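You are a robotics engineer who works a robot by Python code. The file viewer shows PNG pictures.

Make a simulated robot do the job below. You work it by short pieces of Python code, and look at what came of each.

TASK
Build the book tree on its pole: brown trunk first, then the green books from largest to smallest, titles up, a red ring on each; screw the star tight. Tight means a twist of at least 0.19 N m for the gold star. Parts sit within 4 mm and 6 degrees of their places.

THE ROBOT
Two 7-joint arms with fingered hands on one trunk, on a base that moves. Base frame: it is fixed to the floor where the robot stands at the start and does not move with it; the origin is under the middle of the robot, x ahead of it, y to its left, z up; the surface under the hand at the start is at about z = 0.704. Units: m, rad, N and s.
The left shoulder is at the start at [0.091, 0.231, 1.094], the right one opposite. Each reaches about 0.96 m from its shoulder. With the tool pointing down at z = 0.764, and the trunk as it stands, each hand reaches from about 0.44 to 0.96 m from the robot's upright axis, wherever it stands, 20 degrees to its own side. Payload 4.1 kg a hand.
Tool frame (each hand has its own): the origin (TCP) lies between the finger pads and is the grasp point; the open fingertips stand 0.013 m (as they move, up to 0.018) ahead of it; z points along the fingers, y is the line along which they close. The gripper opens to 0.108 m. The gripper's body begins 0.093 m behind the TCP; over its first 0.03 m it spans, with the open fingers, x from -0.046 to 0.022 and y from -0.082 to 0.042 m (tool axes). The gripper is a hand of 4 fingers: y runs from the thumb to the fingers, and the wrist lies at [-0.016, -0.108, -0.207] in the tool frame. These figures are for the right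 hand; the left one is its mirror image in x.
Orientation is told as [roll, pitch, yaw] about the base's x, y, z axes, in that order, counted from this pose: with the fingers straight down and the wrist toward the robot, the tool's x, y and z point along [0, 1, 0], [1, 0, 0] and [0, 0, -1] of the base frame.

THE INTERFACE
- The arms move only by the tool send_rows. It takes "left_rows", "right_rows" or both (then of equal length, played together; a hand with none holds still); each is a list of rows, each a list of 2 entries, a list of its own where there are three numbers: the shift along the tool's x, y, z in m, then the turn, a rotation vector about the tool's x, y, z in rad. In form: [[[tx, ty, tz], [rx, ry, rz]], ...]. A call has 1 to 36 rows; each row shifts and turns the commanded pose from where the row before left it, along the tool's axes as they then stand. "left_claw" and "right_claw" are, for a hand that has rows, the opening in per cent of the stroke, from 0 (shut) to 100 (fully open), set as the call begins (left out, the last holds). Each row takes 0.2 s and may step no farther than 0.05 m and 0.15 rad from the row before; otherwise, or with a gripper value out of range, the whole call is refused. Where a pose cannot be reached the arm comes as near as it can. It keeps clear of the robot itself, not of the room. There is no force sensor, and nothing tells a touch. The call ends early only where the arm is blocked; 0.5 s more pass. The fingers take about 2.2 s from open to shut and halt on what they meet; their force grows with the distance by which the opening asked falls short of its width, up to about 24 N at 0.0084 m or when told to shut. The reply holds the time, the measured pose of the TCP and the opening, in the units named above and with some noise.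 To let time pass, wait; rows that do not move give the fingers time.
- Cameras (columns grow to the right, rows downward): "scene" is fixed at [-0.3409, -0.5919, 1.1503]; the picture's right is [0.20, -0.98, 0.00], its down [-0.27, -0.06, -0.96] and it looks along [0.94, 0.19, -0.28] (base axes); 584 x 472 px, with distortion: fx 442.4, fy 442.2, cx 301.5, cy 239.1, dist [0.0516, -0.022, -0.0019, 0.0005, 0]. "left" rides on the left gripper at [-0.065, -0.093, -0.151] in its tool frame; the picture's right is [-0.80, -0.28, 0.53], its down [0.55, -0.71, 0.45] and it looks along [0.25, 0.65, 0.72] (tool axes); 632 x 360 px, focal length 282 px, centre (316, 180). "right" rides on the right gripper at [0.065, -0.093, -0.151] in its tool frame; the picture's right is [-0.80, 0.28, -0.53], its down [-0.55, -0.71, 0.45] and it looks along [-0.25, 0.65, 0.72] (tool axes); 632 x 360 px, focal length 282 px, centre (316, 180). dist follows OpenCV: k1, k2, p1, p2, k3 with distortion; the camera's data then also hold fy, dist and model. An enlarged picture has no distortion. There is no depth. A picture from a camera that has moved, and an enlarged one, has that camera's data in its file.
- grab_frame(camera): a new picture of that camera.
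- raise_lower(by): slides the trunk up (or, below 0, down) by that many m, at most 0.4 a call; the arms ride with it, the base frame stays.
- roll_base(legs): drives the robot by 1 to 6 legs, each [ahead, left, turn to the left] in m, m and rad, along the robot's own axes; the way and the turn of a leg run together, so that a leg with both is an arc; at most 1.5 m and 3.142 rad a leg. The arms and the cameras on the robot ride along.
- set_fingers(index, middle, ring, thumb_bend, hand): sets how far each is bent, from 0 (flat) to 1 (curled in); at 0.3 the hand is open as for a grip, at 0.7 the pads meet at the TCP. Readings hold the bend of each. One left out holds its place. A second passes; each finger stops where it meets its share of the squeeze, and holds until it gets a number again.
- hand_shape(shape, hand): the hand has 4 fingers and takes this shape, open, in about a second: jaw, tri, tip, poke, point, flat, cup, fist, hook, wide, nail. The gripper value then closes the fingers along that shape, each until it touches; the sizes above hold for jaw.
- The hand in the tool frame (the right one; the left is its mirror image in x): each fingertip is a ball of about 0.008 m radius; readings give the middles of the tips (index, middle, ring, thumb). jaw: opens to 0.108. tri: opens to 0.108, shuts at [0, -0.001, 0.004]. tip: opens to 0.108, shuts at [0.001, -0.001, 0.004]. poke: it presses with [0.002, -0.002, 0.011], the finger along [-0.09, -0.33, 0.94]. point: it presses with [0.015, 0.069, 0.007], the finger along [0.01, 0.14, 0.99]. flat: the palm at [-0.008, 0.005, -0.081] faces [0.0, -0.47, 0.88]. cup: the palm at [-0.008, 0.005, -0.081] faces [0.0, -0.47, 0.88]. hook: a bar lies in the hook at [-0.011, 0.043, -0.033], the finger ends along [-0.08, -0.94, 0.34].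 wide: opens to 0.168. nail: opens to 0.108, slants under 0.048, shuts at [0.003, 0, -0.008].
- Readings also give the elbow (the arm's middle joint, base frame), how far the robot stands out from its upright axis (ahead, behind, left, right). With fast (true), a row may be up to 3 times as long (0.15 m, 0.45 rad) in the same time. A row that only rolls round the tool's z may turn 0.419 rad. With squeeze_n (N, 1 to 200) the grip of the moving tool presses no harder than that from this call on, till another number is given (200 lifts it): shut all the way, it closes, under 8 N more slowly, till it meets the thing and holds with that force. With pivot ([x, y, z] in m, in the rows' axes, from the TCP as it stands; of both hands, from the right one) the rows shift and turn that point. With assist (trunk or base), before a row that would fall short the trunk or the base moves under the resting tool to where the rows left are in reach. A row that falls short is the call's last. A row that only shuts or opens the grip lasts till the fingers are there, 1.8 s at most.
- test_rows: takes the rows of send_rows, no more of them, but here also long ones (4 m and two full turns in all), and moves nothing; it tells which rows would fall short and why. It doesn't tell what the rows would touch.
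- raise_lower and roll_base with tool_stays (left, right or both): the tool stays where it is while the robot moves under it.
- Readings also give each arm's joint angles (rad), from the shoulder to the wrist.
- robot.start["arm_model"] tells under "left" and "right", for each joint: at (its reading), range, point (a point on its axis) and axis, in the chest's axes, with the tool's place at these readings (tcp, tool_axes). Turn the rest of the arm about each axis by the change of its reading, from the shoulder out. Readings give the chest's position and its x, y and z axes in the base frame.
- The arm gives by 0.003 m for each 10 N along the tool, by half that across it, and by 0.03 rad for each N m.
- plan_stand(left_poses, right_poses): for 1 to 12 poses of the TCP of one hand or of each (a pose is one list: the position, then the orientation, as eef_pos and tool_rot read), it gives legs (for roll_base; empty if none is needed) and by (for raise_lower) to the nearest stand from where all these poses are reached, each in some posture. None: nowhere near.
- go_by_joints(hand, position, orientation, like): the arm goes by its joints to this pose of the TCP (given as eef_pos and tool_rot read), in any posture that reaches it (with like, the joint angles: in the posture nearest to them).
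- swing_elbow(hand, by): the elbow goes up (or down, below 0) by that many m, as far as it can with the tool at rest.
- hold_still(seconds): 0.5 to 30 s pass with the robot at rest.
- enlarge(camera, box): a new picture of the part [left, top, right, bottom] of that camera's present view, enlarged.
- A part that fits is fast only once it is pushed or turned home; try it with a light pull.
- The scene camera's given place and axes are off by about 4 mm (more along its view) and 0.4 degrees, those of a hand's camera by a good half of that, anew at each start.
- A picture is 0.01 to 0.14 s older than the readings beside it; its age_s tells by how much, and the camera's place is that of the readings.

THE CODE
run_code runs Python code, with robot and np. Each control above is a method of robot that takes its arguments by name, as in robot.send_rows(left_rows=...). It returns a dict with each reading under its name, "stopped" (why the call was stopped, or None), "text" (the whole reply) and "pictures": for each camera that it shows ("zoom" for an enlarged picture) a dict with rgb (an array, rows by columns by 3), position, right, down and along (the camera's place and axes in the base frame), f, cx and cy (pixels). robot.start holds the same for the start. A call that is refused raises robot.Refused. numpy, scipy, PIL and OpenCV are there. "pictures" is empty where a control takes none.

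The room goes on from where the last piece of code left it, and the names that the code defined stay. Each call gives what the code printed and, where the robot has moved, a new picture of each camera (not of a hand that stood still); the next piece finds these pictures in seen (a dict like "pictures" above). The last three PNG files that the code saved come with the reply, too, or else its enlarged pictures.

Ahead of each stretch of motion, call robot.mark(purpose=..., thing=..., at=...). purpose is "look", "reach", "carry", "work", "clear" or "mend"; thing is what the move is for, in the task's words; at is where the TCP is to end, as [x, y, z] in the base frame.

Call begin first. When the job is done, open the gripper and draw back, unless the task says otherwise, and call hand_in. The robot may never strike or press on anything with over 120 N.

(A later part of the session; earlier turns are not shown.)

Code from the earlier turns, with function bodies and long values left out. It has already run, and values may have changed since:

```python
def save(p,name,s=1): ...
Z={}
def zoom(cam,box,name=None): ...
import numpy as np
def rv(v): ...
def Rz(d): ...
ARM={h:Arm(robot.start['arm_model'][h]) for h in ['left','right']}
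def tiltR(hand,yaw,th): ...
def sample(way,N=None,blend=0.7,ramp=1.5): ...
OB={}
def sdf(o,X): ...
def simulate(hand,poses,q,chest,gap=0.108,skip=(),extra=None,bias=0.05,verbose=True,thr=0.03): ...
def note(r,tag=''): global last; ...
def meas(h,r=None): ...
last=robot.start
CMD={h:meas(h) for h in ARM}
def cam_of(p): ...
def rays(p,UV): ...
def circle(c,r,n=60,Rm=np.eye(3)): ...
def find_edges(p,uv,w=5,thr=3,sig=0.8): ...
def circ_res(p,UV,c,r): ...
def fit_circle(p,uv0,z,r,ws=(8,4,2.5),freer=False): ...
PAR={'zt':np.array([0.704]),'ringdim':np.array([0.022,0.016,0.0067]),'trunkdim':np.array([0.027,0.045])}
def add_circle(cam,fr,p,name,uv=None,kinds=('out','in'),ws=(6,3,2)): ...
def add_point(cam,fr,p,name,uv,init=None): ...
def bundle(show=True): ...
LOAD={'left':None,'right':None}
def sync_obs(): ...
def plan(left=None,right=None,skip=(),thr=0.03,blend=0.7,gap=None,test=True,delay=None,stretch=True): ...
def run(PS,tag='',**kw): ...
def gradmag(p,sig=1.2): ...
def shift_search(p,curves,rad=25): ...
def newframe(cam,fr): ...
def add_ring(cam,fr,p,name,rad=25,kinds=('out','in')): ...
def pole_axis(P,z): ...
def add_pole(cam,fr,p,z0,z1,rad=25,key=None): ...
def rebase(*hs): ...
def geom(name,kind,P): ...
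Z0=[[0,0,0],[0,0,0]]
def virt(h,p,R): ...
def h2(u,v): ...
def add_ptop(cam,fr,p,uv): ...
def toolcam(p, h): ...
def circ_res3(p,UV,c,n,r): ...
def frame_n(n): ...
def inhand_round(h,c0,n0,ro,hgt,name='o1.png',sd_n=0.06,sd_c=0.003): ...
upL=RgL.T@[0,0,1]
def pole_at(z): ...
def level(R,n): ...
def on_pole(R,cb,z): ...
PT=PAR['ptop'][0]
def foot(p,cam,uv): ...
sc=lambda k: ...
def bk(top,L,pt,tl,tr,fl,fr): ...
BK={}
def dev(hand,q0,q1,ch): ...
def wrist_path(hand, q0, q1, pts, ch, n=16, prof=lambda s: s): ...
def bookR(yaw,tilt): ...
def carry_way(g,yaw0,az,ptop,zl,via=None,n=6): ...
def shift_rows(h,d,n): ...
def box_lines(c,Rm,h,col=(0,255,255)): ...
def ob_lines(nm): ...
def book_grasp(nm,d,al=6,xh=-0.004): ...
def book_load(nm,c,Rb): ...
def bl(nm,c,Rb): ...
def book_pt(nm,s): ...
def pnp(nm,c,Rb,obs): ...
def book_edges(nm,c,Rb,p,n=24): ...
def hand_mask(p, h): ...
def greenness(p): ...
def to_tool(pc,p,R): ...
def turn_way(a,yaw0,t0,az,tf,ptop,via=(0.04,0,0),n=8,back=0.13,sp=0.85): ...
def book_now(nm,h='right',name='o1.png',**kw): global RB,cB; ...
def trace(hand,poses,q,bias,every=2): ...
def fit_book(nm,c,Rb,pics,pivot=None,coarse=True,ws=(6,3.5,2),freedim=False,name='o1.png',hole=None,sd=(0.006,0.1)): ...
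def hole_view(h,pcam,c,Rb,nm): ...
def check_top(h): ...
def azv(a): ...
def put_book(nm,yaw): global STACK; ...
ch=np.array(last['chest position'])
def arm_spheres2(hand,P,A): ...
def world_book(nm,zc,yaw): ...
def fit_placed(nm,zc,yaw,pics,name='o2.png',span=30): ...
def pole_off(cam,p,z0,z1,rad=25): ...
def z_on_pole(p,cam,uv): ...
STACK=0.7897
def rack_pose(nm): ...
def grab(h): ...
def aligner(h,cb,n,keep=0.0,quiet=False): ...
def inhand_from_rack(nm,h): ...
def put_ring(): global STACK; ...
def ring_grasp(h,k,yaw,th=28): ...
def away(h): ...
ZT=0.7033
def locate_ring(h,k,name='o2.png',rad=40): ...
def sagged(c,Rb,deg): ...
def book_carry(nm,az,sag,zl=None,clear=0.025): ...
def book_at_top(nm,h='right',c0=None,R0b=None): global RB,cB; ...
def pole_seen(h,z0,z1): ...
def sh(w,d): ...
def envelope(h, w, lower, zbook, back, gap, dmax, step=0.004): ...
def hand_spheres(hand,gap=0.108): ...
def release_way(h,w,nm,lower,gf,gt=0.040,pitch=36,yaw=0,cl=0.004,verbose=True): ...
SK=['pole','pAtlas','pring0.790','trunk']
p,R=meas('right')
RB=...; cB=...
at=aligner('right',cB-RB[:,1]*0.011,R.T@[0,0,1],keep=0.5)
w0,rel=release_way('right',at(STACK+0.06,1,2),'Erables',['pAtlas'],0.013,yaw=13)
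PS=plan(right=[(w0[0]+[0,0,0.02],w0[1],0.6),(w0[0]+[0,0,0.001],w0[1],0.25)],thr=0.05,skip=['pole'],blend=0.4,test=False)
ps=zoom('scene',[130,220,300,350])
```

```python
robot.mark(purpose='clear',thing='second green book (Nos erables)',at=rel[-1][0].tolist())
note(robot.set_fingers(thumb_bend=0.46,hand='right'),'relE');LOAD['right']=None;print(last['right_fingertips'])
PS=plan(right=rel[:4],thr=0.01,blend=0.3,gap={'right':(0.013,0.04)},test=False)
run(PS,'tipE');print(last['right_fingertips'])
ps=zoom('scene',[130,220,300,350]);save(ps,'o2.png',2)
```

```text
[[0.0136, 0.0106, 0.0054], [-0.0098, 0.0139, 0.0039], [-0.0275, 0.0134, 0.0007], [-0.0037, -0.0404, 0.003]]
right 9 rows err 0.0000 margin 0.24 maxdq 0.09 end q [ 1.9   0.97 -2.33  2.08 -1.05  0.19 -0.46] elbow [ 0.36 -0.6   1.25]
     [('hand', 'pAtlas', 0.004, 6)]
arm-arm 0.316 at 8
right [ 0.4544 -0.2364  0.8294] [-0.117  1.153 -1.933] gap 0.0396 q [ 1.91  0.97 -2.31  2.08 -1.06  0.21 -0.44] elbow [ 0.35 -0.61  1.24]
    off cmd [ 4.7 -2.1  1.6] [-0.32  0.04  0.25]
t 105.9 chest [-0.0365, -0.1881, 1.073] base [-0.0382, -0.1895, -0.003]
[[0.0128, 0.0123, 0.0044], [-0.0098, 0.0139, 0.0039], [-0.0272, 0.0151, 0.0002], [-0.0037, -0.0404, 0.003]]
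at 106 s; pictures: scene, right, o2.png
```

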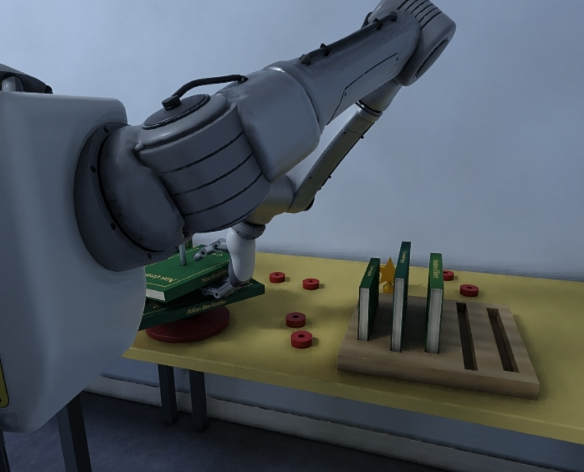

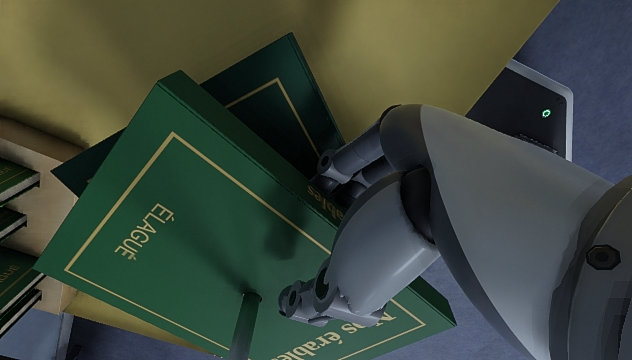

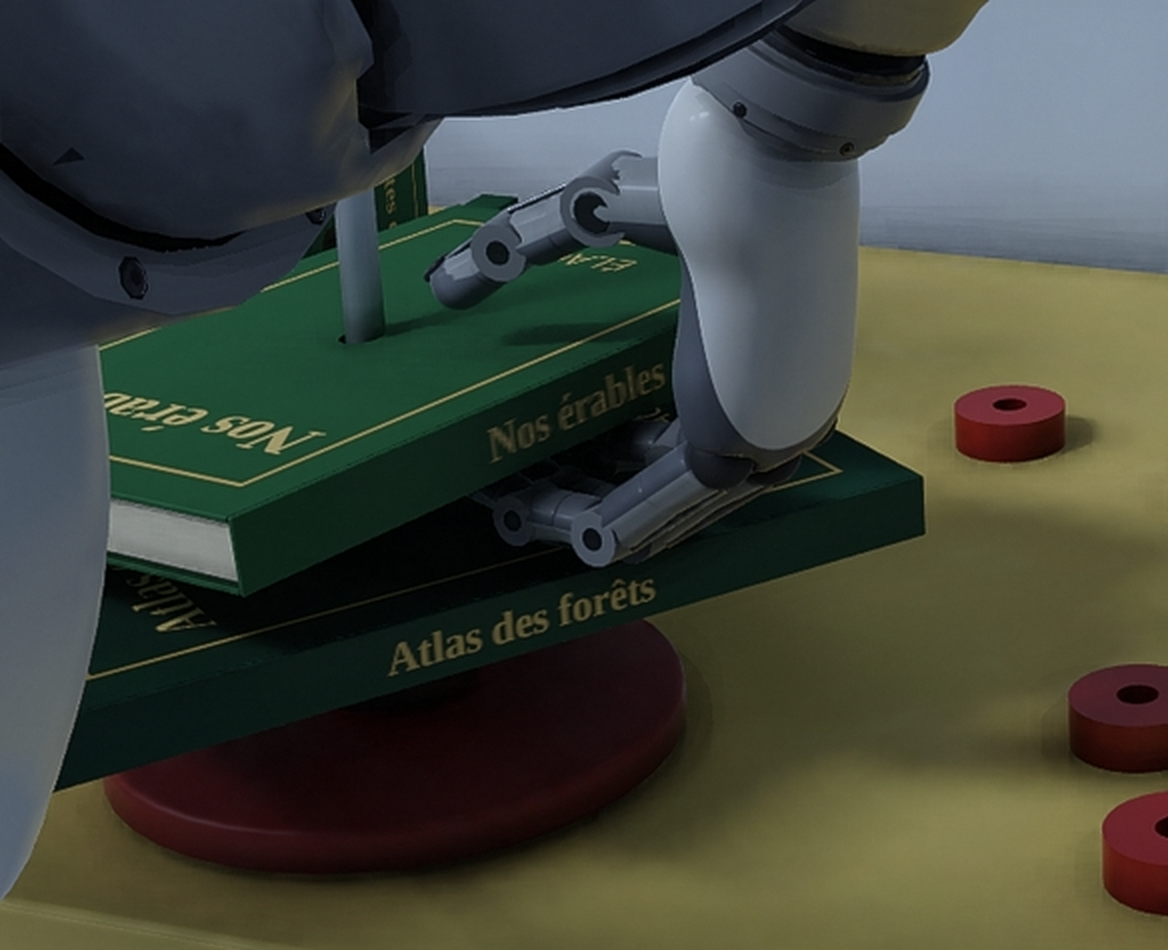

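```python
PS=plan(right=rel[4:],thr=0.01,blend=0.3,gap={'right':(0.013,0.04)},test=False)
run(PS,'wdE')
p,R=meas('right');yE,cE_=fit_placed('Erables',STACK+0.011,-24,[grab('left'),grab('right')]);put_book('Erables',yE);print(STACK)
cL,nL=inhand_round('left',np.array([0.0008,-0.008,-0.0014]),upL,0.0219,0.016,'o1.png')
def ring_to_top(h,c,n,yaw):
    Rp=level(tiltR(h,yaw,28),n);top=on_pole(Rp,c-n*0.016,PT+0.012)[0];v=Rp[:,0]*[1,1,0]*(1 if h=='left' else -1)
    return [(top+v*0.06+[0,0,0.02],Rp,0.6),(top+[0,0,0.01],Rp,0.4),(top,Rp,0.2)]
def way_to_book(nm,d,al,pts):
    g,Rg_,c,Rb=book_grasp(nm,d,al=al);pre=g+[0,0,d+0.02];ch=np.array(last['chest position'])
    qT,e,P=ARM['right'].ik(pre,Rg_,[1.5,1.66,-1.9,1.2,-0.55,1.4,1.2],ch,it=60)
    wp=wrist_path('right',np.array(last['right_joint angles']),qT,[CMD['right'][0]]+pts+[pre+[0,0,0.03]],ch,n=12,prof=lambda s:max(0,(s-0.06)/0.94))
    return [(x,R) for x,R,q in wp[:-1]]+[(pre+[0,0,0.025],Rg_),(pre,Rg_,0.4)],g,Rg_
CMD['right']=((CMD['right'][0]+meas('right')[0])/2,CMD['right'][1])
p0=CMD['right'][0]
way,gV,RV=way_to_book('Verger',0.038,5,[p0+[0.01,-0.02,0.06],[0.51,-0.42,0.97],[0.51,-0.56,0.98]])
PS=plan(right=way,left=ring_to_top('left',cL,nL,-25),delay={'left':6},gap={'right':0.029},thr=0.04)
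```

```text
right 6 rows err 0.0000 margin 0.22 maxdq 0.04 end q [ 1.88  1.15 -2.35  2.16 -1.13  0.24 -0.52] elbow [ 0.31 -0.66  1.24]
     [('hand', 'pAtlas', 0.005, 1)]
arm-arm 0.316 at 0
right [ 0.4271 -0.2876  0.8292] [-0.117  1.156 -1.934] gap 0.0386 q [ 1.8   1.18 -2.2   2.15 -1.27  0.34 -0.39] elbow [ 0.31 -0.68  1.22]
    off cmd [ 3.7 -0.8  3.4] [-0.16 -0.02  0.2 ]
t 108.1 chest [-0.0369, -0.1894, 1.0736] base [-0.0382, -0.1895, -0.003]
Erables pts 138 inl 105 c [ 474.4 -174.7  817.1] +- [0.1 0.1 0.1] turn [-0.4 -0.2 -0.4] dims [246.2  22.1 182.2]
yaw -24.4 tilt 0.5  z off 0.4 mm
0.8278161438746354
left top centre [-1.6 -7.6  0.5] n [-0.4805 -0.0186 -0.8768] tilt from prior 1.3 deg inliers 64 39
left 26 rows err 0.0000 margin 0.38 maxdq 0.06 end q [ 1.64  1.07 -0.99  1.79 -1.33  1.13 -2.23] elbow [0.34 0.27 1.2 ]
     [('load', 'pole', -0.001, 25), ('hand', 'pole', 0.018, 25)]
right 26 rows err 0.0000 margin 0.01 maxdq 0.09 end q [ 2.01  1.53 -2.55  1.56 -0.38  1.04  1.31] elbow [ 0.19 -0.75  1.24]
     [('hand', 'Verger', 0.011, 25), ('hand', 'pAtlas', 0.024, 0), ('hand', 'pErables', 0.029, 0), ('hand', 'Sentiers', 0.037, 25)]
arm-arm 0.312 at 19
every row is in reach
at 108 s; pictures: scene, right, o2.png, o1.png
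```

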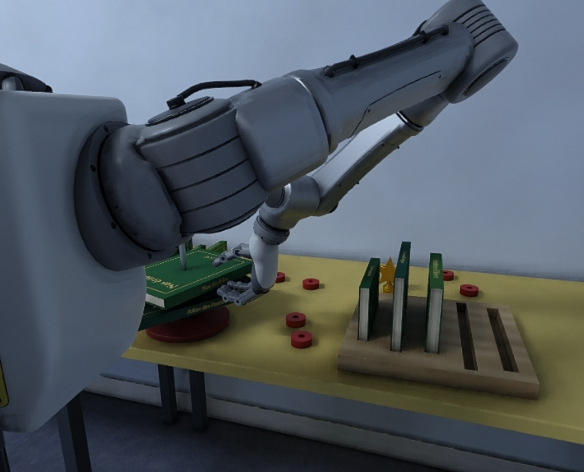

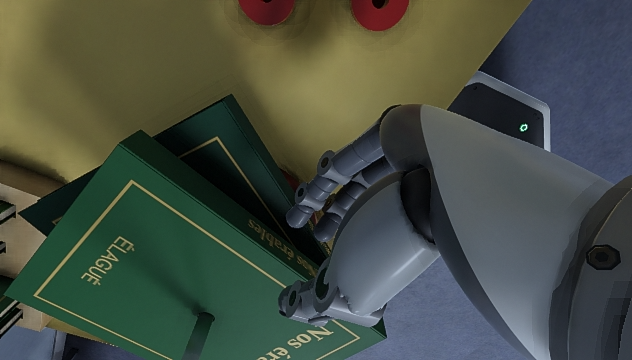

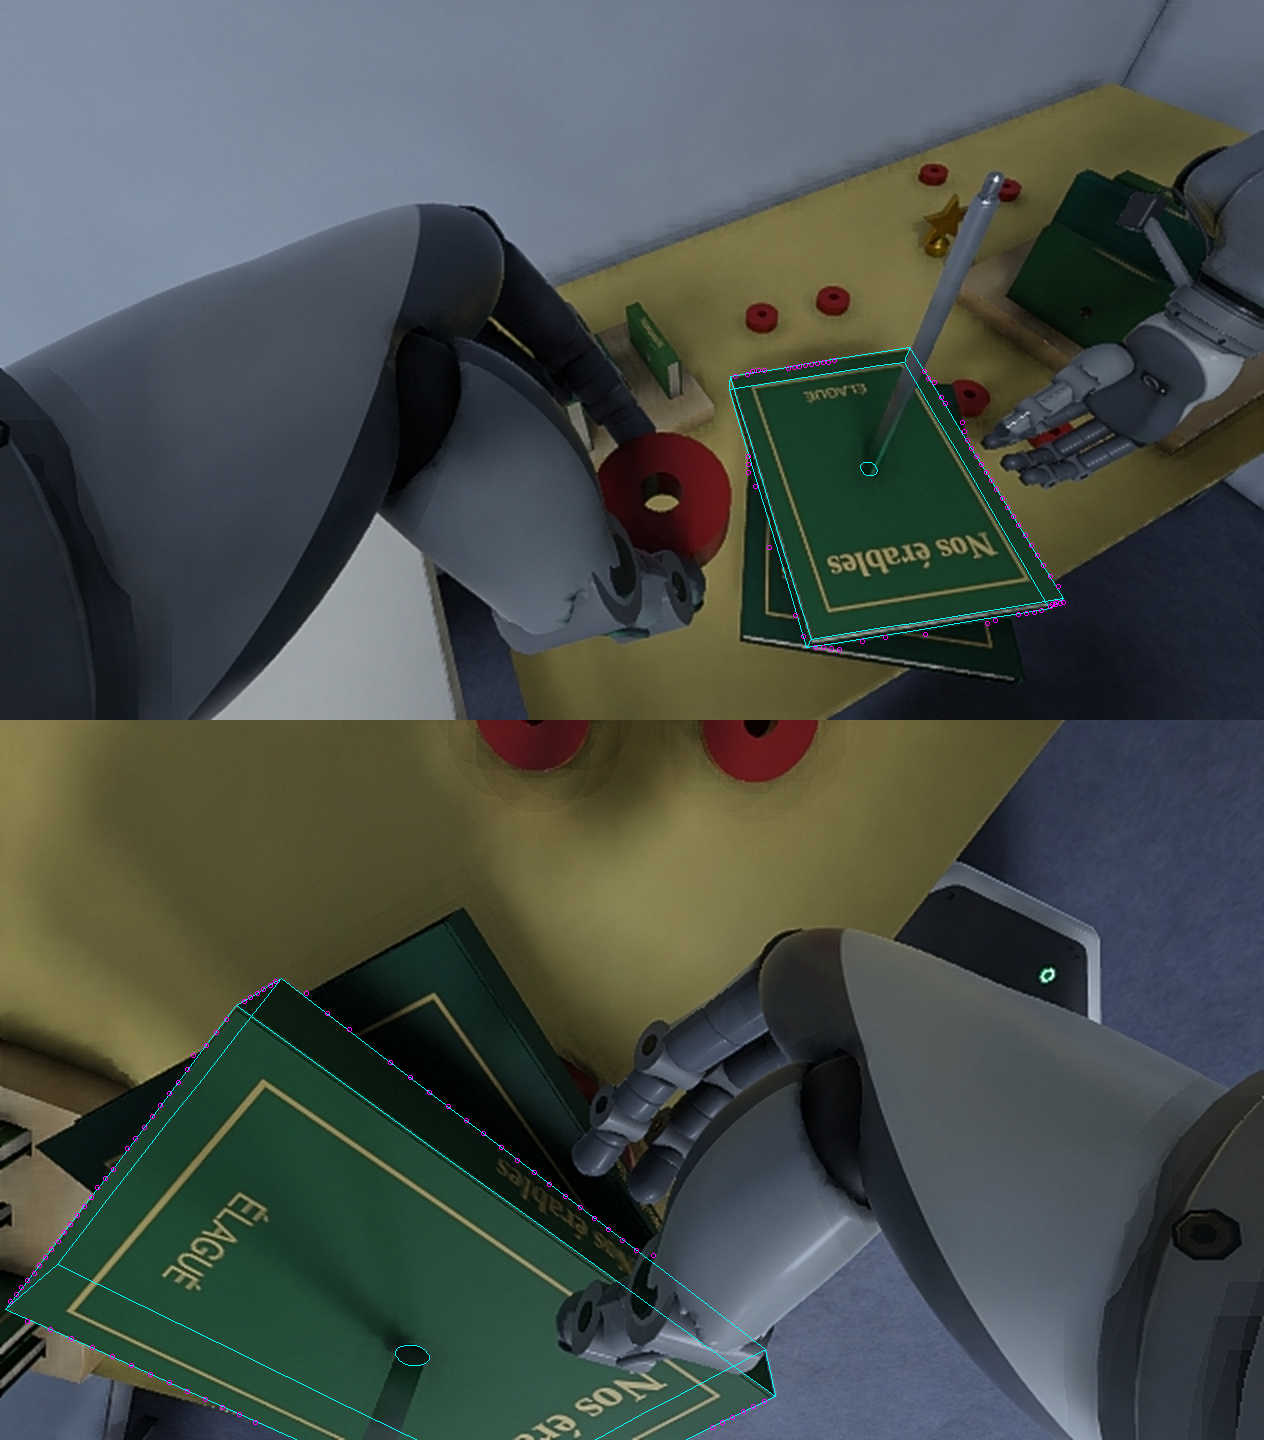

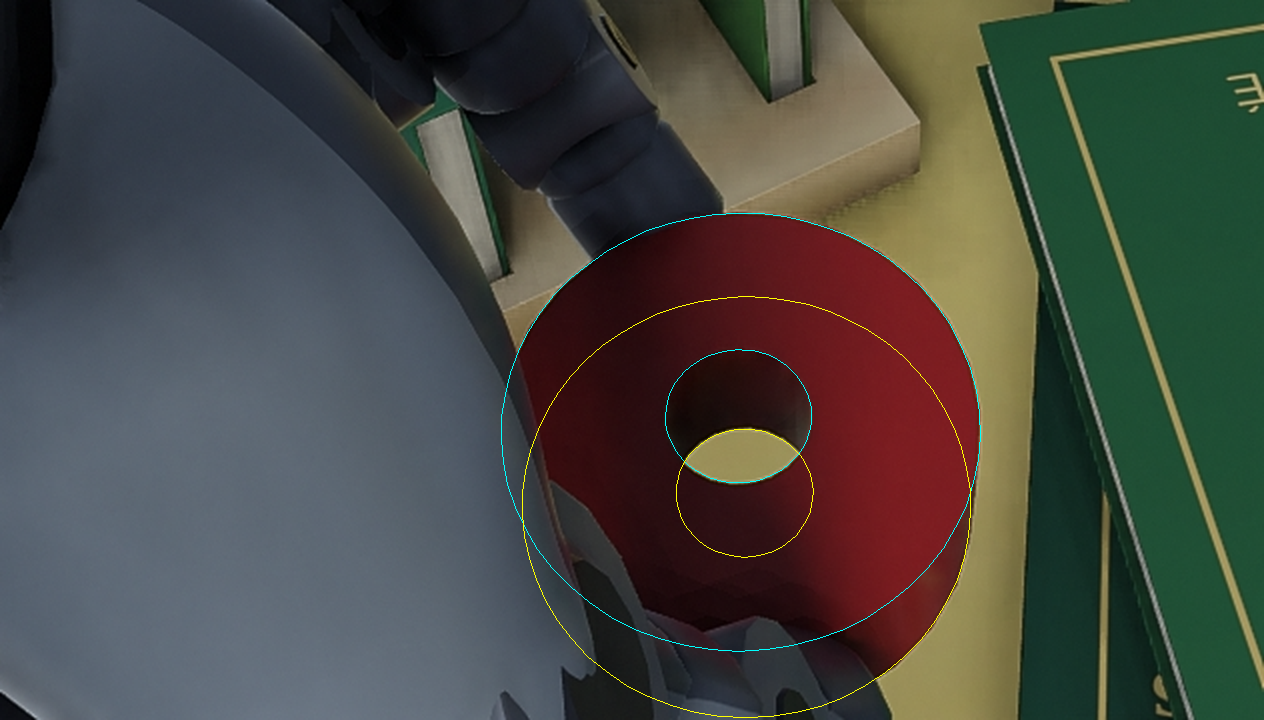

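```python
robot.mark(purpose='carry',thing='red ring for the second book (right hand reaches for the third book)',at=[0.477,-0.178,0.843])
run(PS,'topF',right_claw=25)
def ring_top_check(h,c,n,zlo):
    c,n=inhand_round(h,c,n,0.0219,0.016,'o2.png');at=aligner(h,c-n*0.016,n)
    try: o=pole_seen(h,zlo,zlo+0.08)
    except Exception as e: print('pole not measured',e);o=None
    return c,n,at,o
cL,nL,at,o=ring_top_check('left',cL,nL,STACK+0.02)
def rack_check(nm,h,name='o1.png'):
    pc=grab(h);b=BK[nm];W0=b['W'];c,Rb=rack_pose(nm);b['W']=b['mid'][2]-0.733;c0=b['mid']-[0,0,b['W']/2]
    c,Rb=fit_book(nm,c0,Rb,[pc],coarse=False,sd=(0.003,0.005),name=name,ws=(5,3,2));b['W']=W0;print('rack: seen - expected (mm)',np.round((c-c0)*1000,1));return c-c0
dV=rack_check('Verger','right')
```

```text
left [ 0.4802 -0.1753  1.1351] [-0.498  0.015 -0.437] gap 0.0352 q [ 1.64  1.1  -1.    1.82 -1.33  1.11 -2.23] elbow [0.34 0.27 1.2 ]
    off cmd [-0.3  1.4  0.2] [ 0.08 -0.27 -0.03]
right [ 0.4876 -0.626   0.8967] [-0.004  0.087  1.495] gap 0.0281 q [ 1.73  1.61 -2.12  1.56 -0.57  1.11  1.46] elbow [ 0.18 -0.77  1.21]
    off cmd [-0.4 -0.7  2.5] [-0.   -0.23  0.28]
t 114.5 chest [-0.0367, -0.1903, 1.0749] base [-0.0382, -0.1895, -0.003]
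left top centre [-1.6 -7.5  0.5] n [-0.4811 -0.0177 -0.8765] tilt from prior 0.1 deg inliers 63 39
hole off axis (mm) [-0.2  1.5] z 1.1195 tilt 0.3 deg
left pole offset 1.16 mm along [0.62 0.78] width 11.6
Verger pts 80 inl 76 c [ 494.  -626.1  804.7] +- [0.1 0.1 0.2] turn [-0.2  0.   0.1] dims [220.8  19.2 141.2]
rack: seen - expected (mm) [2.1 0.1 1.1]
at 115 s; pictures: scene, right, left, o2.png, o1.png
```

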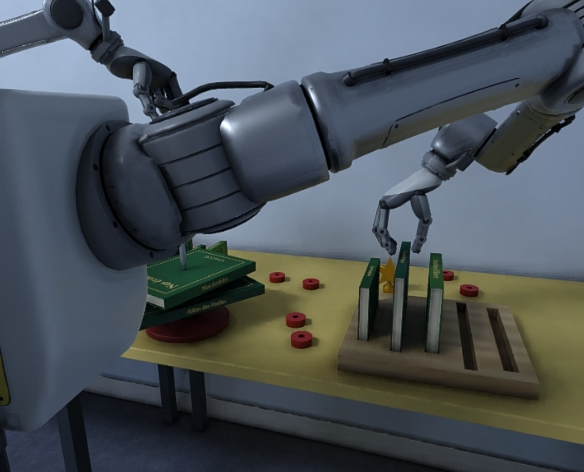

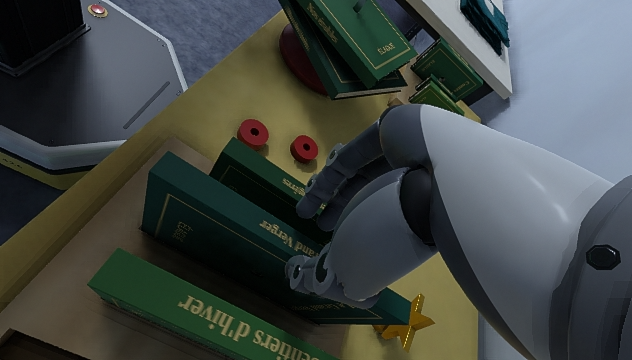

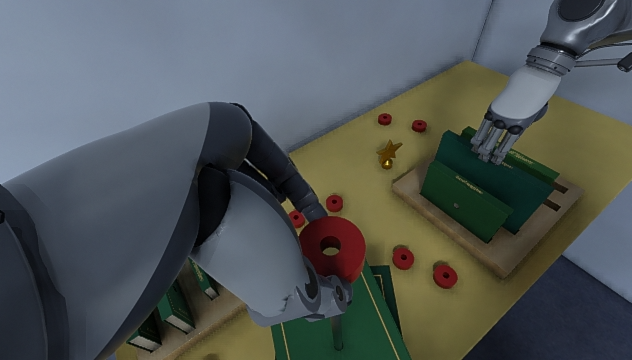

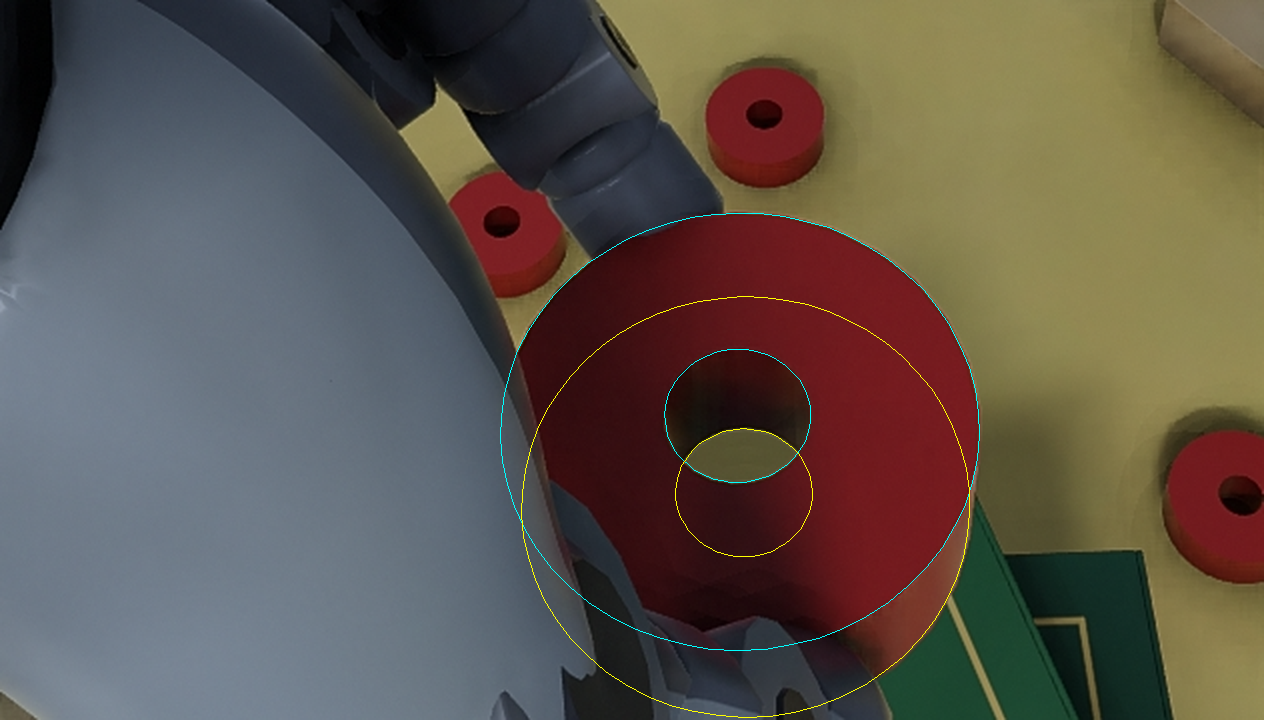

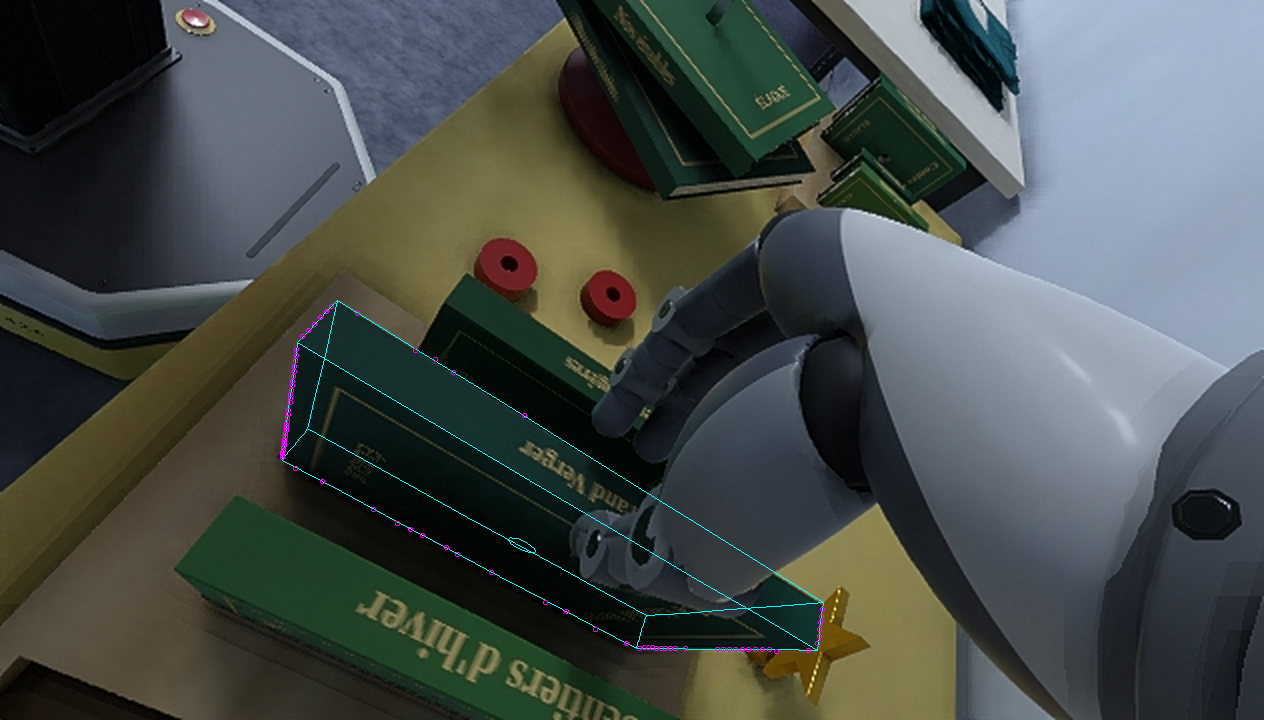

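```python
BK['Verger']['mid']=BK['Verger']['mid']+dV*[0.8,0.8,0]
gV,RV,cB,RB=book_grasp('Verger',0.038,al=5,xh=-0.0015);rebase('right')
ex=o[0]*o[1]*800
PS=plan(left=[sh(at(PT+0.006,0.1),ex),sh(at(PT-0.02,0.14),ex),sh(at(PT-0.04,0.3),ex)],right=[(gV+[0,0,0.045],RV,0.3),(gV,RV,0.25)],blend=0.3,test=False,thr=0.01)
run(PS,'inF')
cL,nL=inhand_round('left',cL,nL,0.0219,0.016,'o2.png');at=aligner('left',cL-nL*0.016,nL,keep=0.6)
```

```text
left 9 rows err 0.0000 margin 0.65 maxdq 0.02 end q [ 1.57  1.08 -1.04  1.86 -1.4   1.04 -2.21] elbow [0.34 0.28 1.18]
     [('load', 'pole', -0.021, 4), ('hand', 'pole', 0.003, 8)]
right 9 rows err 0.0000 margin 0.44 maxdq 0.02 end q [ 1.6   1.55 -2.12  1.53 -0.52  1.01  1.37] elbow [ 0.2  -0.76  1.19]
     [('hand', 'Verger', 0.003, 4), ('hand', 'Foug', 0.006, 8), ('hand', 'Sentiers', 0.007, 7)]
arm-arm 0.314 at 0
left [ 0.4804 -0.1775  1.0821] [-0.505  0.023 -0.439] gap 0.0356 q [ 1.56  1.1  -1.02  1.89 -1.41  1.04 -2.2 ] elbow [0.34 0.28 1.18]
    off cmd [-1.  -0.1 -0.7] [ 0.06  0.08 -0.14]
right [ 0.4919 -0.6245  0.8356] [0.    0.085 1.486] gap 0.0281 q [ 1.6   1.56 -2.11  1.55 -0.53  1.    1.38] elbow [ 0.2  -0.77  1.19]
    off cmd [-0.3  0.8 -0.6] [ 0.13 -0.01 -0.26]
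t 116.8 chest [-0.0364, -0.1903, 1.0749] base [-0.0382, -0.1895, -0.003]
left top centre [-0.8 -7.6 -0.8] n [-0.4847 -0.0132 -0.8746] tilt from prior 0.3 deg inliers 55 27
hole off axis (mm) [0.3 0.5] z 1.0673 tilt 0.6 deg
at 117 s; pictures: scene, right, left, o2.png
```

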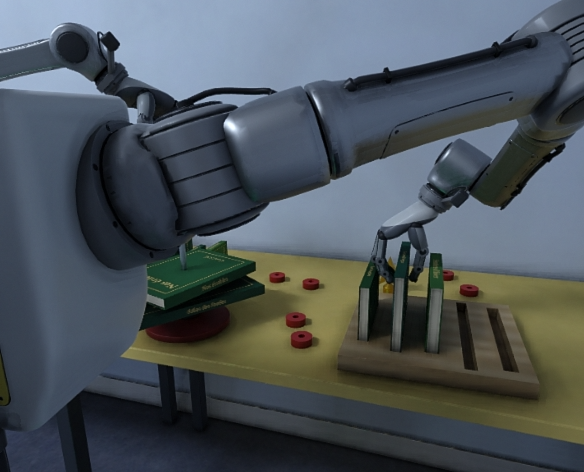

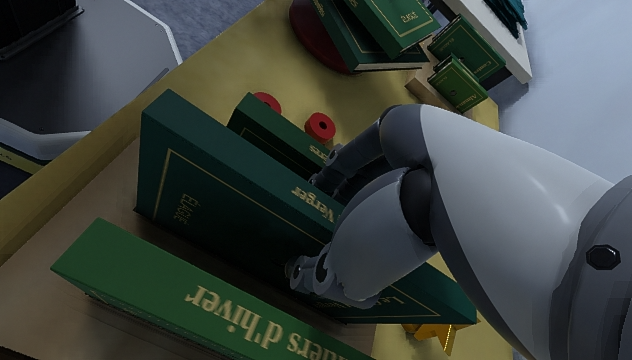

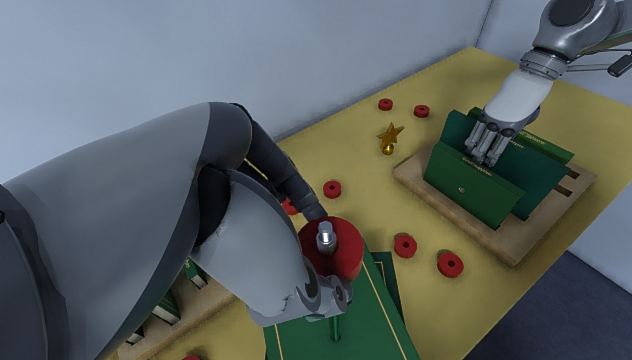

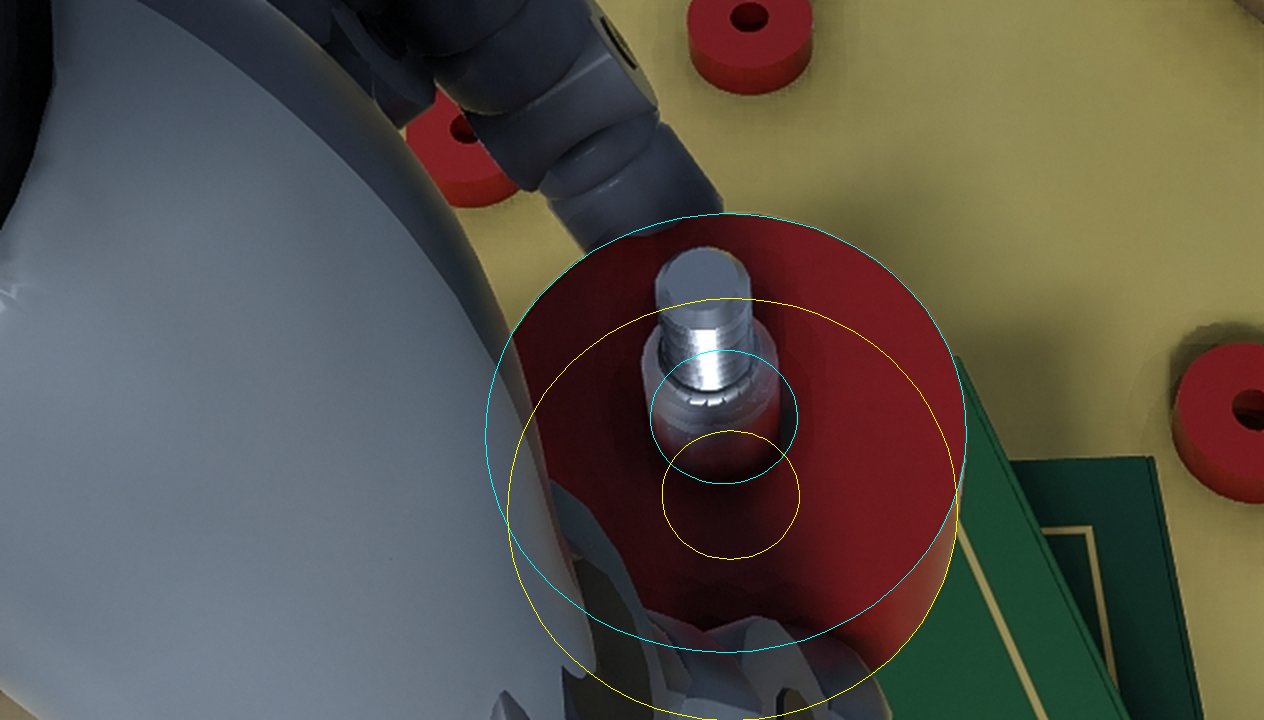

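```python
ex=away('left')[:2]*1.3
PS=plan(left=[sh(at(1.05,0.5),ex),sh(at(STACK+0.018,0.65),ex),sh(at(STACK+0.001,0.2),ex)],blend=0.5,test=False,thr=0.0)
run(PS,'downF')
cL,nL=inhand_round('left',cL,nL,0.0219,0.016,'o2.png');_=aligner('left',cL-nL*0.016,nL);print(STACK)
```

```text
left 12 rows err 0.0000 margin 0.53 maxdq 0.06 end q [ 1.21  1.   -1.22  1.97 -1.87  0.73 -2.11] elbow [0.35 0.29 1.06]
     [('load', 'pole', -0.021, 2), ('load', 'pErables', -0.012, 11)]
arm-arm 0.316 at 0
left [ 0.4821 -0.1754  0.8446] [-0.507  0.012 -0.437] gap 0.0322 q [ 1.22  1.02 -1.23  1.98 -1.87  0.72 -2.1 ] elbow [0.34 0.29 1.06]
    off cmd [0.2 0.7 0.2] [-0.02  0.04 -0.03]
t 119.7 chest [-0.0364, -0.1906, 1.0725] base [-0.0382, -0.1895, -0.003]
left top centre [-1.6 -8.6 -0.6] n [-0.49    0.0027 -0.8717] tilt from prior 1.0 deg inliers 58 23
hole off axis (mm) [0.5 2.1] z 0.8300 tilt 0.9 deg
0.8278161438746354
at 120 s; pictures: scene, left, o2.png
```

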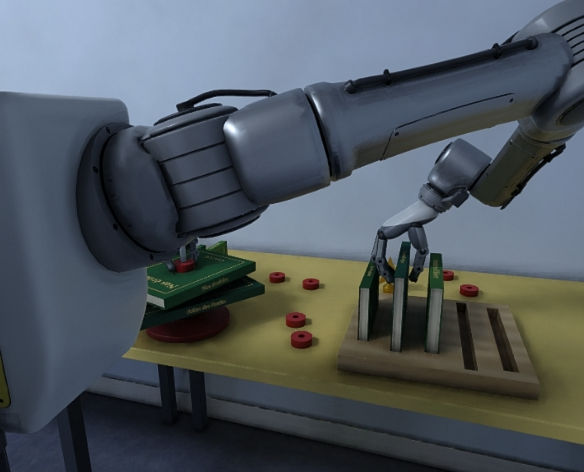

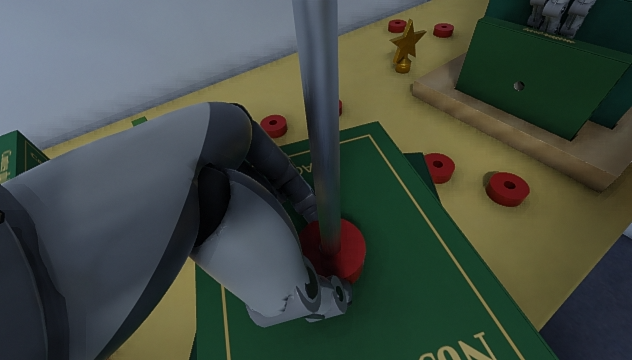

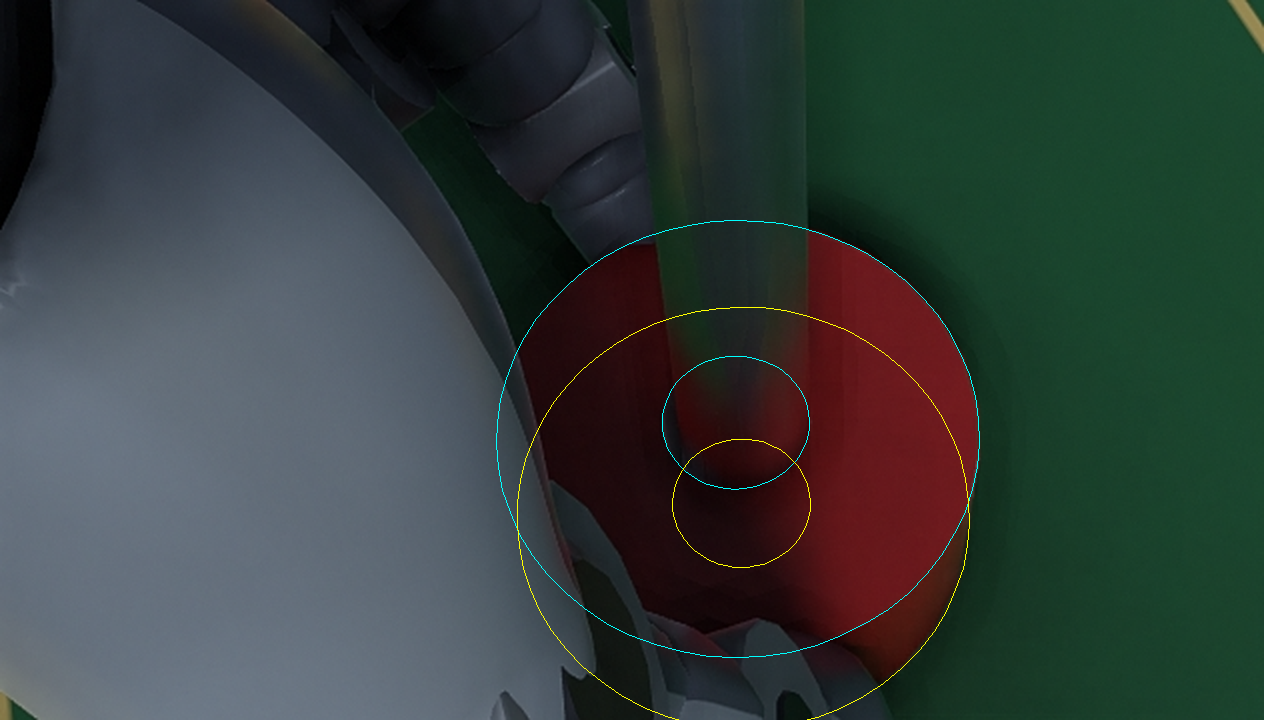

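```python
cB,RB=inhand_from_rack('Verger','right');print(cB)
robot.mark(purpose='clear',thing='red ring on the second book (right hand grips the third book)',at=(CMD['left'][0]+away('left')*0.05+[0,0,0.02]).tolist())
run({'left':[CMD['left']],'right':[CMD['right']]},'relF',left_claw=68,right_claw=0,squeeze_n=200);LOAD['left']=None;put_ring();print(last['left_fingertips'],last['right_fingertips'])
gE_,REl=ring_grasp('left','E',22)
OB.pop('Verger');LOAD['right']=book_load('Verger',cB,RB)
p0,R0_=CMD['left'];pr0,Rr0=CMD['right'];yt=R0_[:,1]
PS=plan(left=[(p0+away('left')*0.045+[0,0,0.02]-0.004*yt,R0_,0.5),(p0+away('left')*0.12+[0,0,0.03],R0_),(gE_+[-0.01,0.0,0.1],REl),(gE_+[0,0,0.035],REl,0.6)],right=[(pr0+[0,0,0.03],Rr0,0.25),(np.r_[pr0[:2],1.0],Rr0,0.7)],gap={'left':0.066},thr=0.025)
```

```text
[-0.002   0.0023  0.0435]
left [ 0.4831 -0.1755  0.8434] [-0.507  0.012 -0.437] gap 0.0719 q [ 1.22  1.02 -1.22  1.98 -1.87  0.72 -2.1 ] elbow [0.34 0.29 1.06]
    off cmd [ 1.2  0.6 -1. ] [-0.02  0.04 -0.03]
right [ 0.4916 -0.6246  0.8357] [-0.002  0.084  1.492] gap 0.0141 q [ 1.6   1.56 -2.11  1.55 -0.53  1.    1.38] elbow [ 0.2  -0.77  1.19]
    off cmd [-0.6  0.7 -0.5] [ 0.18 -0.13  0.1 ]
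t 121.8 chest [-0.036, -0.1907, 1.0725] base [-0.0382, -0.1895, -0.003]
[[-0.0001, 0.0441, 0.0039], [0.0093, -0.0046, -0.0517], [0.0273, -0.0086, -0.0599], [0.0047, -0.0456, 0.0031]] [[0.008, 0.0127, 0.0041], [-0.0103, 0.0136, 0.0041], [-0.0266, 0.0137, 0.0009], [-0.0005, -0.0167, 0.0031]]
left 15 rows err 0.0000 margin 0.45 maxdq 0.22 end q [ 1.05  1.16 -1.21  1.84 -2.39  0.85 -1.38] elbow [0.29 0.34 1.04]
     [('hand', 'pring0.828', 0.004, 0), ('hand', 'pErables', 0.007, 0), ('hand', 'rackL', 0.019, 14), ('hand', 'pole', 0.02, 0)]
right 15 rows err 0.0000 margin 0.46 maxdq 0.03 end q [ 1.87  1.63 -2.03  1.46 -0.61  1.35  1.59] elbow [ 0.17 -0.76  1.23]
     [('load', 'rackR', -0.023, 0), ('load', 'table', 0.007, 0), ('hand', 'Sentiers', 0.011, 0), ('hand', 'Foug', 0.012, 0)]
arm-arm 0.317 at 10
every row is in reach
at 122 s; pictures: scene, right, left
```

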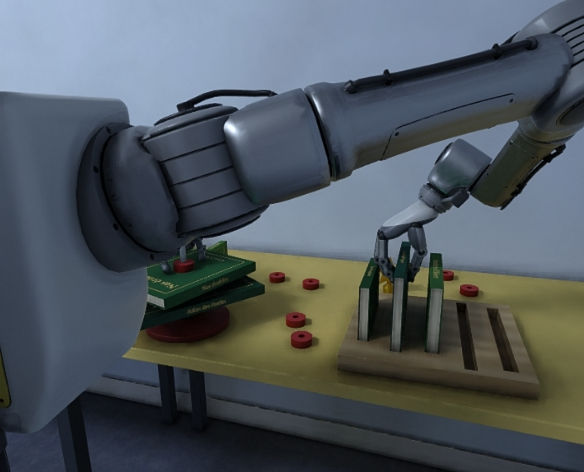

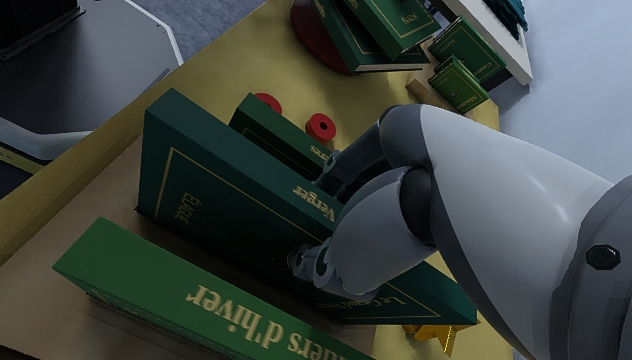

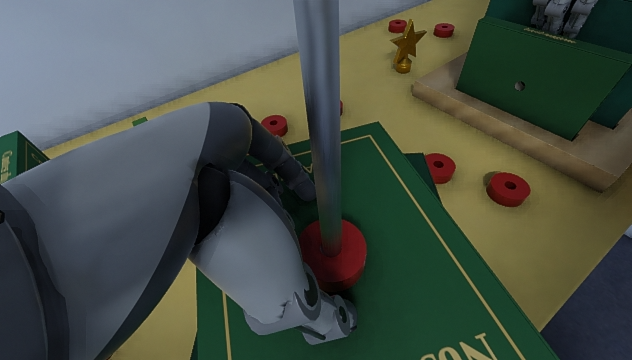

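```python
robot.mark(purpose='reach',thing='red ring for the third book (right hand lifts the third book)',at=gE_.tolist())
run(PS,'preE',left_claw=60)
book_now('Verger')
xy=locate_ring('left','E')
PAR['ringE']=(PAR['ringE']+xy)/2;gE_,REl=ring_grasp('left','E',22)
CMD['left']=((CMD['left'][0]+meas('left')[0])/2,CMD['left'][1])
PS=plan(left=[(gE_+[0,0,0.02],REl,0.4),(gE_,REl,0.25)],test=False,thr=0.02)
```

```text
left [0.6151 0.0242 0.7535] [-0.482  0.     0.384] gap 0.0651 q [ 1.02  1.16 -1.18  1.84 -2.4   0.86 -1.39] elbow [0.29 0.34 1.04]
    off cmd [0.7 1.7 0.2] [0.36 0.14 0.  ]
right [ 0.4923 -0.6251  1.0005] [0.001 0.086 1.486] gap 0.0129 q [ 1.93  1.63 -2.09  1.48 -0.6   1.33  1.6 ] elbow [ 0.16 -0.76  1.23]
    off cmd [0.1 0.2 0.5] [ 0.08  0.05 -0.26]
t 126.0 chest [-0.035, -0.1913, 1.0721] base [-0.0382, -0.1895, -0.003]
Verger pts 102 inl 101 c [-0.4  2.5 42.2] +- [0.1 0.1 0.2] turn [ 1.7 -1.   3. ] dims [220.8  19.2 163.4]
ring E seen - expected (mm) [-0.3 -2.3] [-0.3 -2.2] 37 61
left 5 rows err 0.0000 margin 0.40 maxdq 0.02 end q [ 0.97  1.12 -1.19  1.81 -2.47  0.83 -1.37] elbow [0.29 0.34 1.01]
     [('hand', 'table', 0.001, 4), ('hand', 'rackL', 0.004, 3), ('hand', 'ringE', 0.009, 3)]
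arm-arm 0.317 at 0
at 126 s; pictures: scene, right, left, o1.png, o2.png
```

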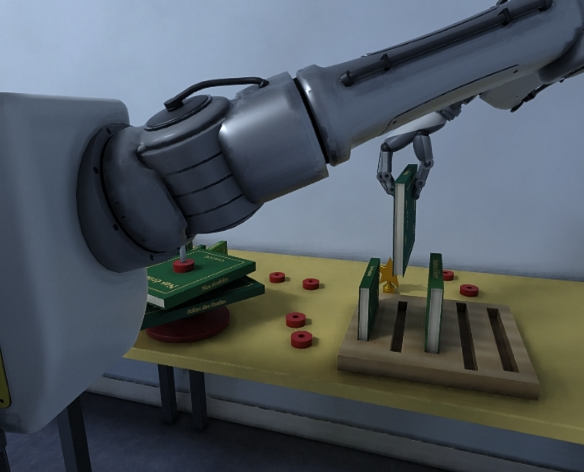

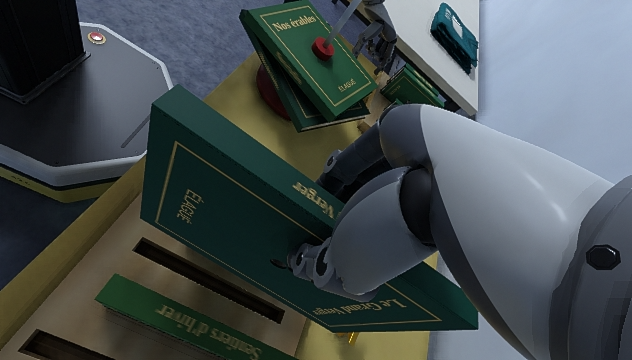

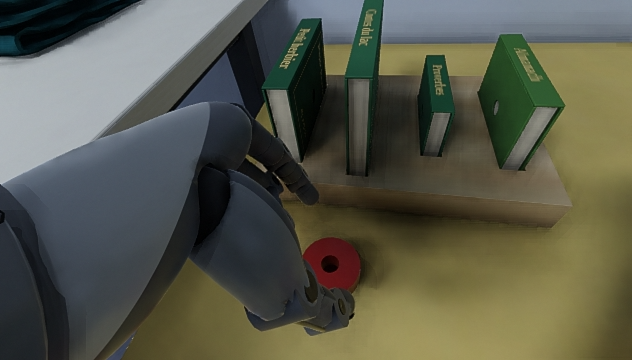

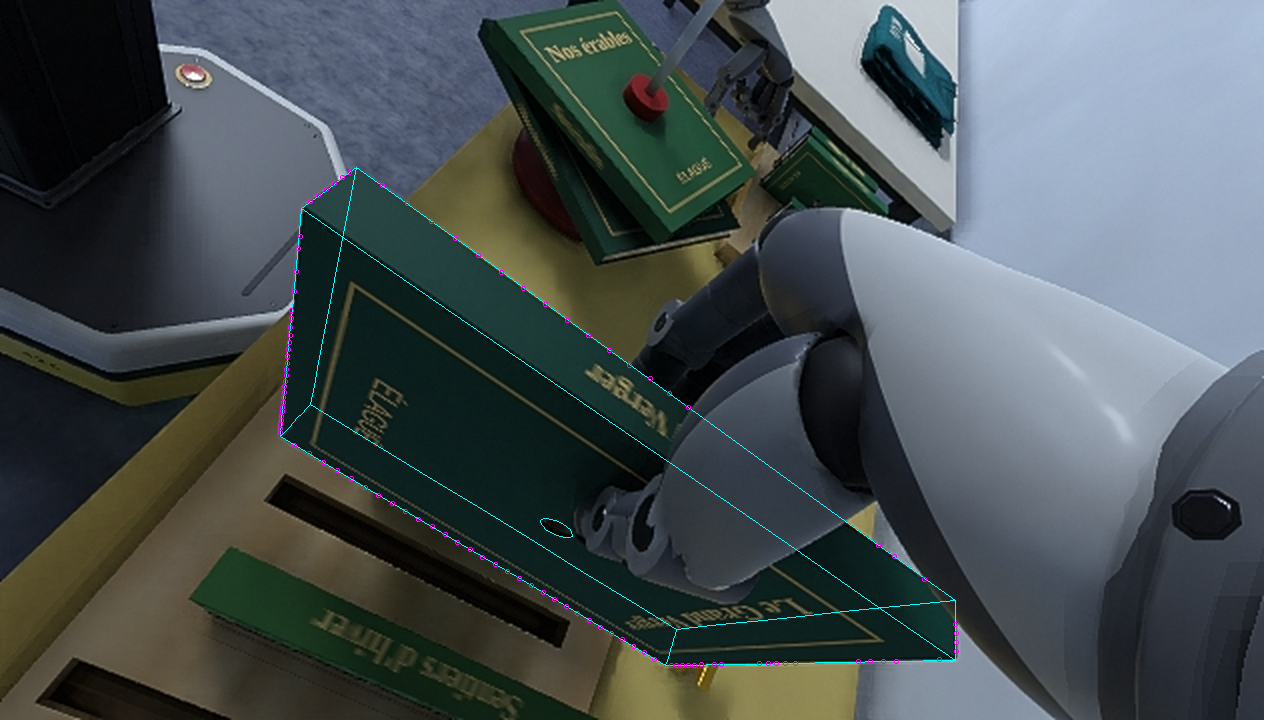

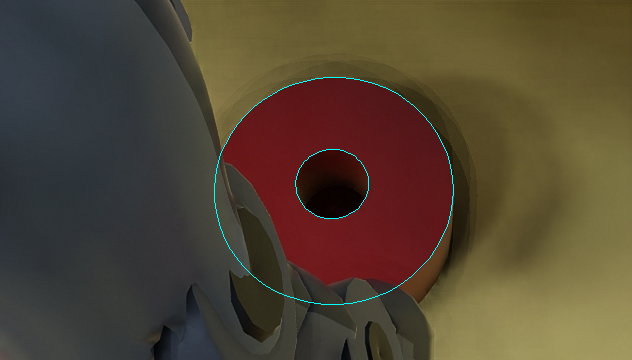

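```python
Z['LK3']=zoom('left',[250,0,400,185]);Z['LK4']=zoom('left',[400,25,580,185]);Z['LK5']=robot.grab_frame(camera='left')['pictures']['left']
run(PS,'gE')
xy=locate_ring('left','E');p,R=meas('left');e=R.T@(np.r_[xy,ZT+0.0108]-p);print('ring in tool',e)
if np.linalg.norm(e-[0.0015,-0.001,0.004])<0.004:
    note(robot.send_rows(left_rows=[Z0],left_claw=0,squeeze_n=12),'cE');print(last['left_fingertips'],last['left_finger_gap'])
    OB.pop('ringE');LOAD['left']=(np.array([[0,0,0.006]]),np.array([0.023]))
save(Z['LK3'],'o1.png',2);save(Z['LK4'],'o3.png',2)
```

```text
left [0.6136 0.0218 0.7189] [-0.482  0.002  0.384] gap 0.0652 q [ 0.97  1.12 -1.18  1.81 -2.47  0.83 -1.37] elbow [0.29 0.34 1.01]
    off cmd [-0.6  0.4  0.6] [0.31 0.25 0.  ]
t 127.5 chest [-0.0354, -0.1914, 1.0721] base [-0.0382, -0.1895, -0.003]
ring E seen - expected (mm) [-1.1  1.5] [-1.1  1.6] 42 58
ring in tool [ 0.0028 -0.0015  0.0039]
[[-0.001, 0.0211, 0.0036], [0.0091, -0.0041, -0.0531], [0.0268, -0.0078, -0.062], [0.0027, -0.0315, 0.0039]] 0.0375
at 129 s; pictures: scene, left, o2.png, o1.png, o3.png
```

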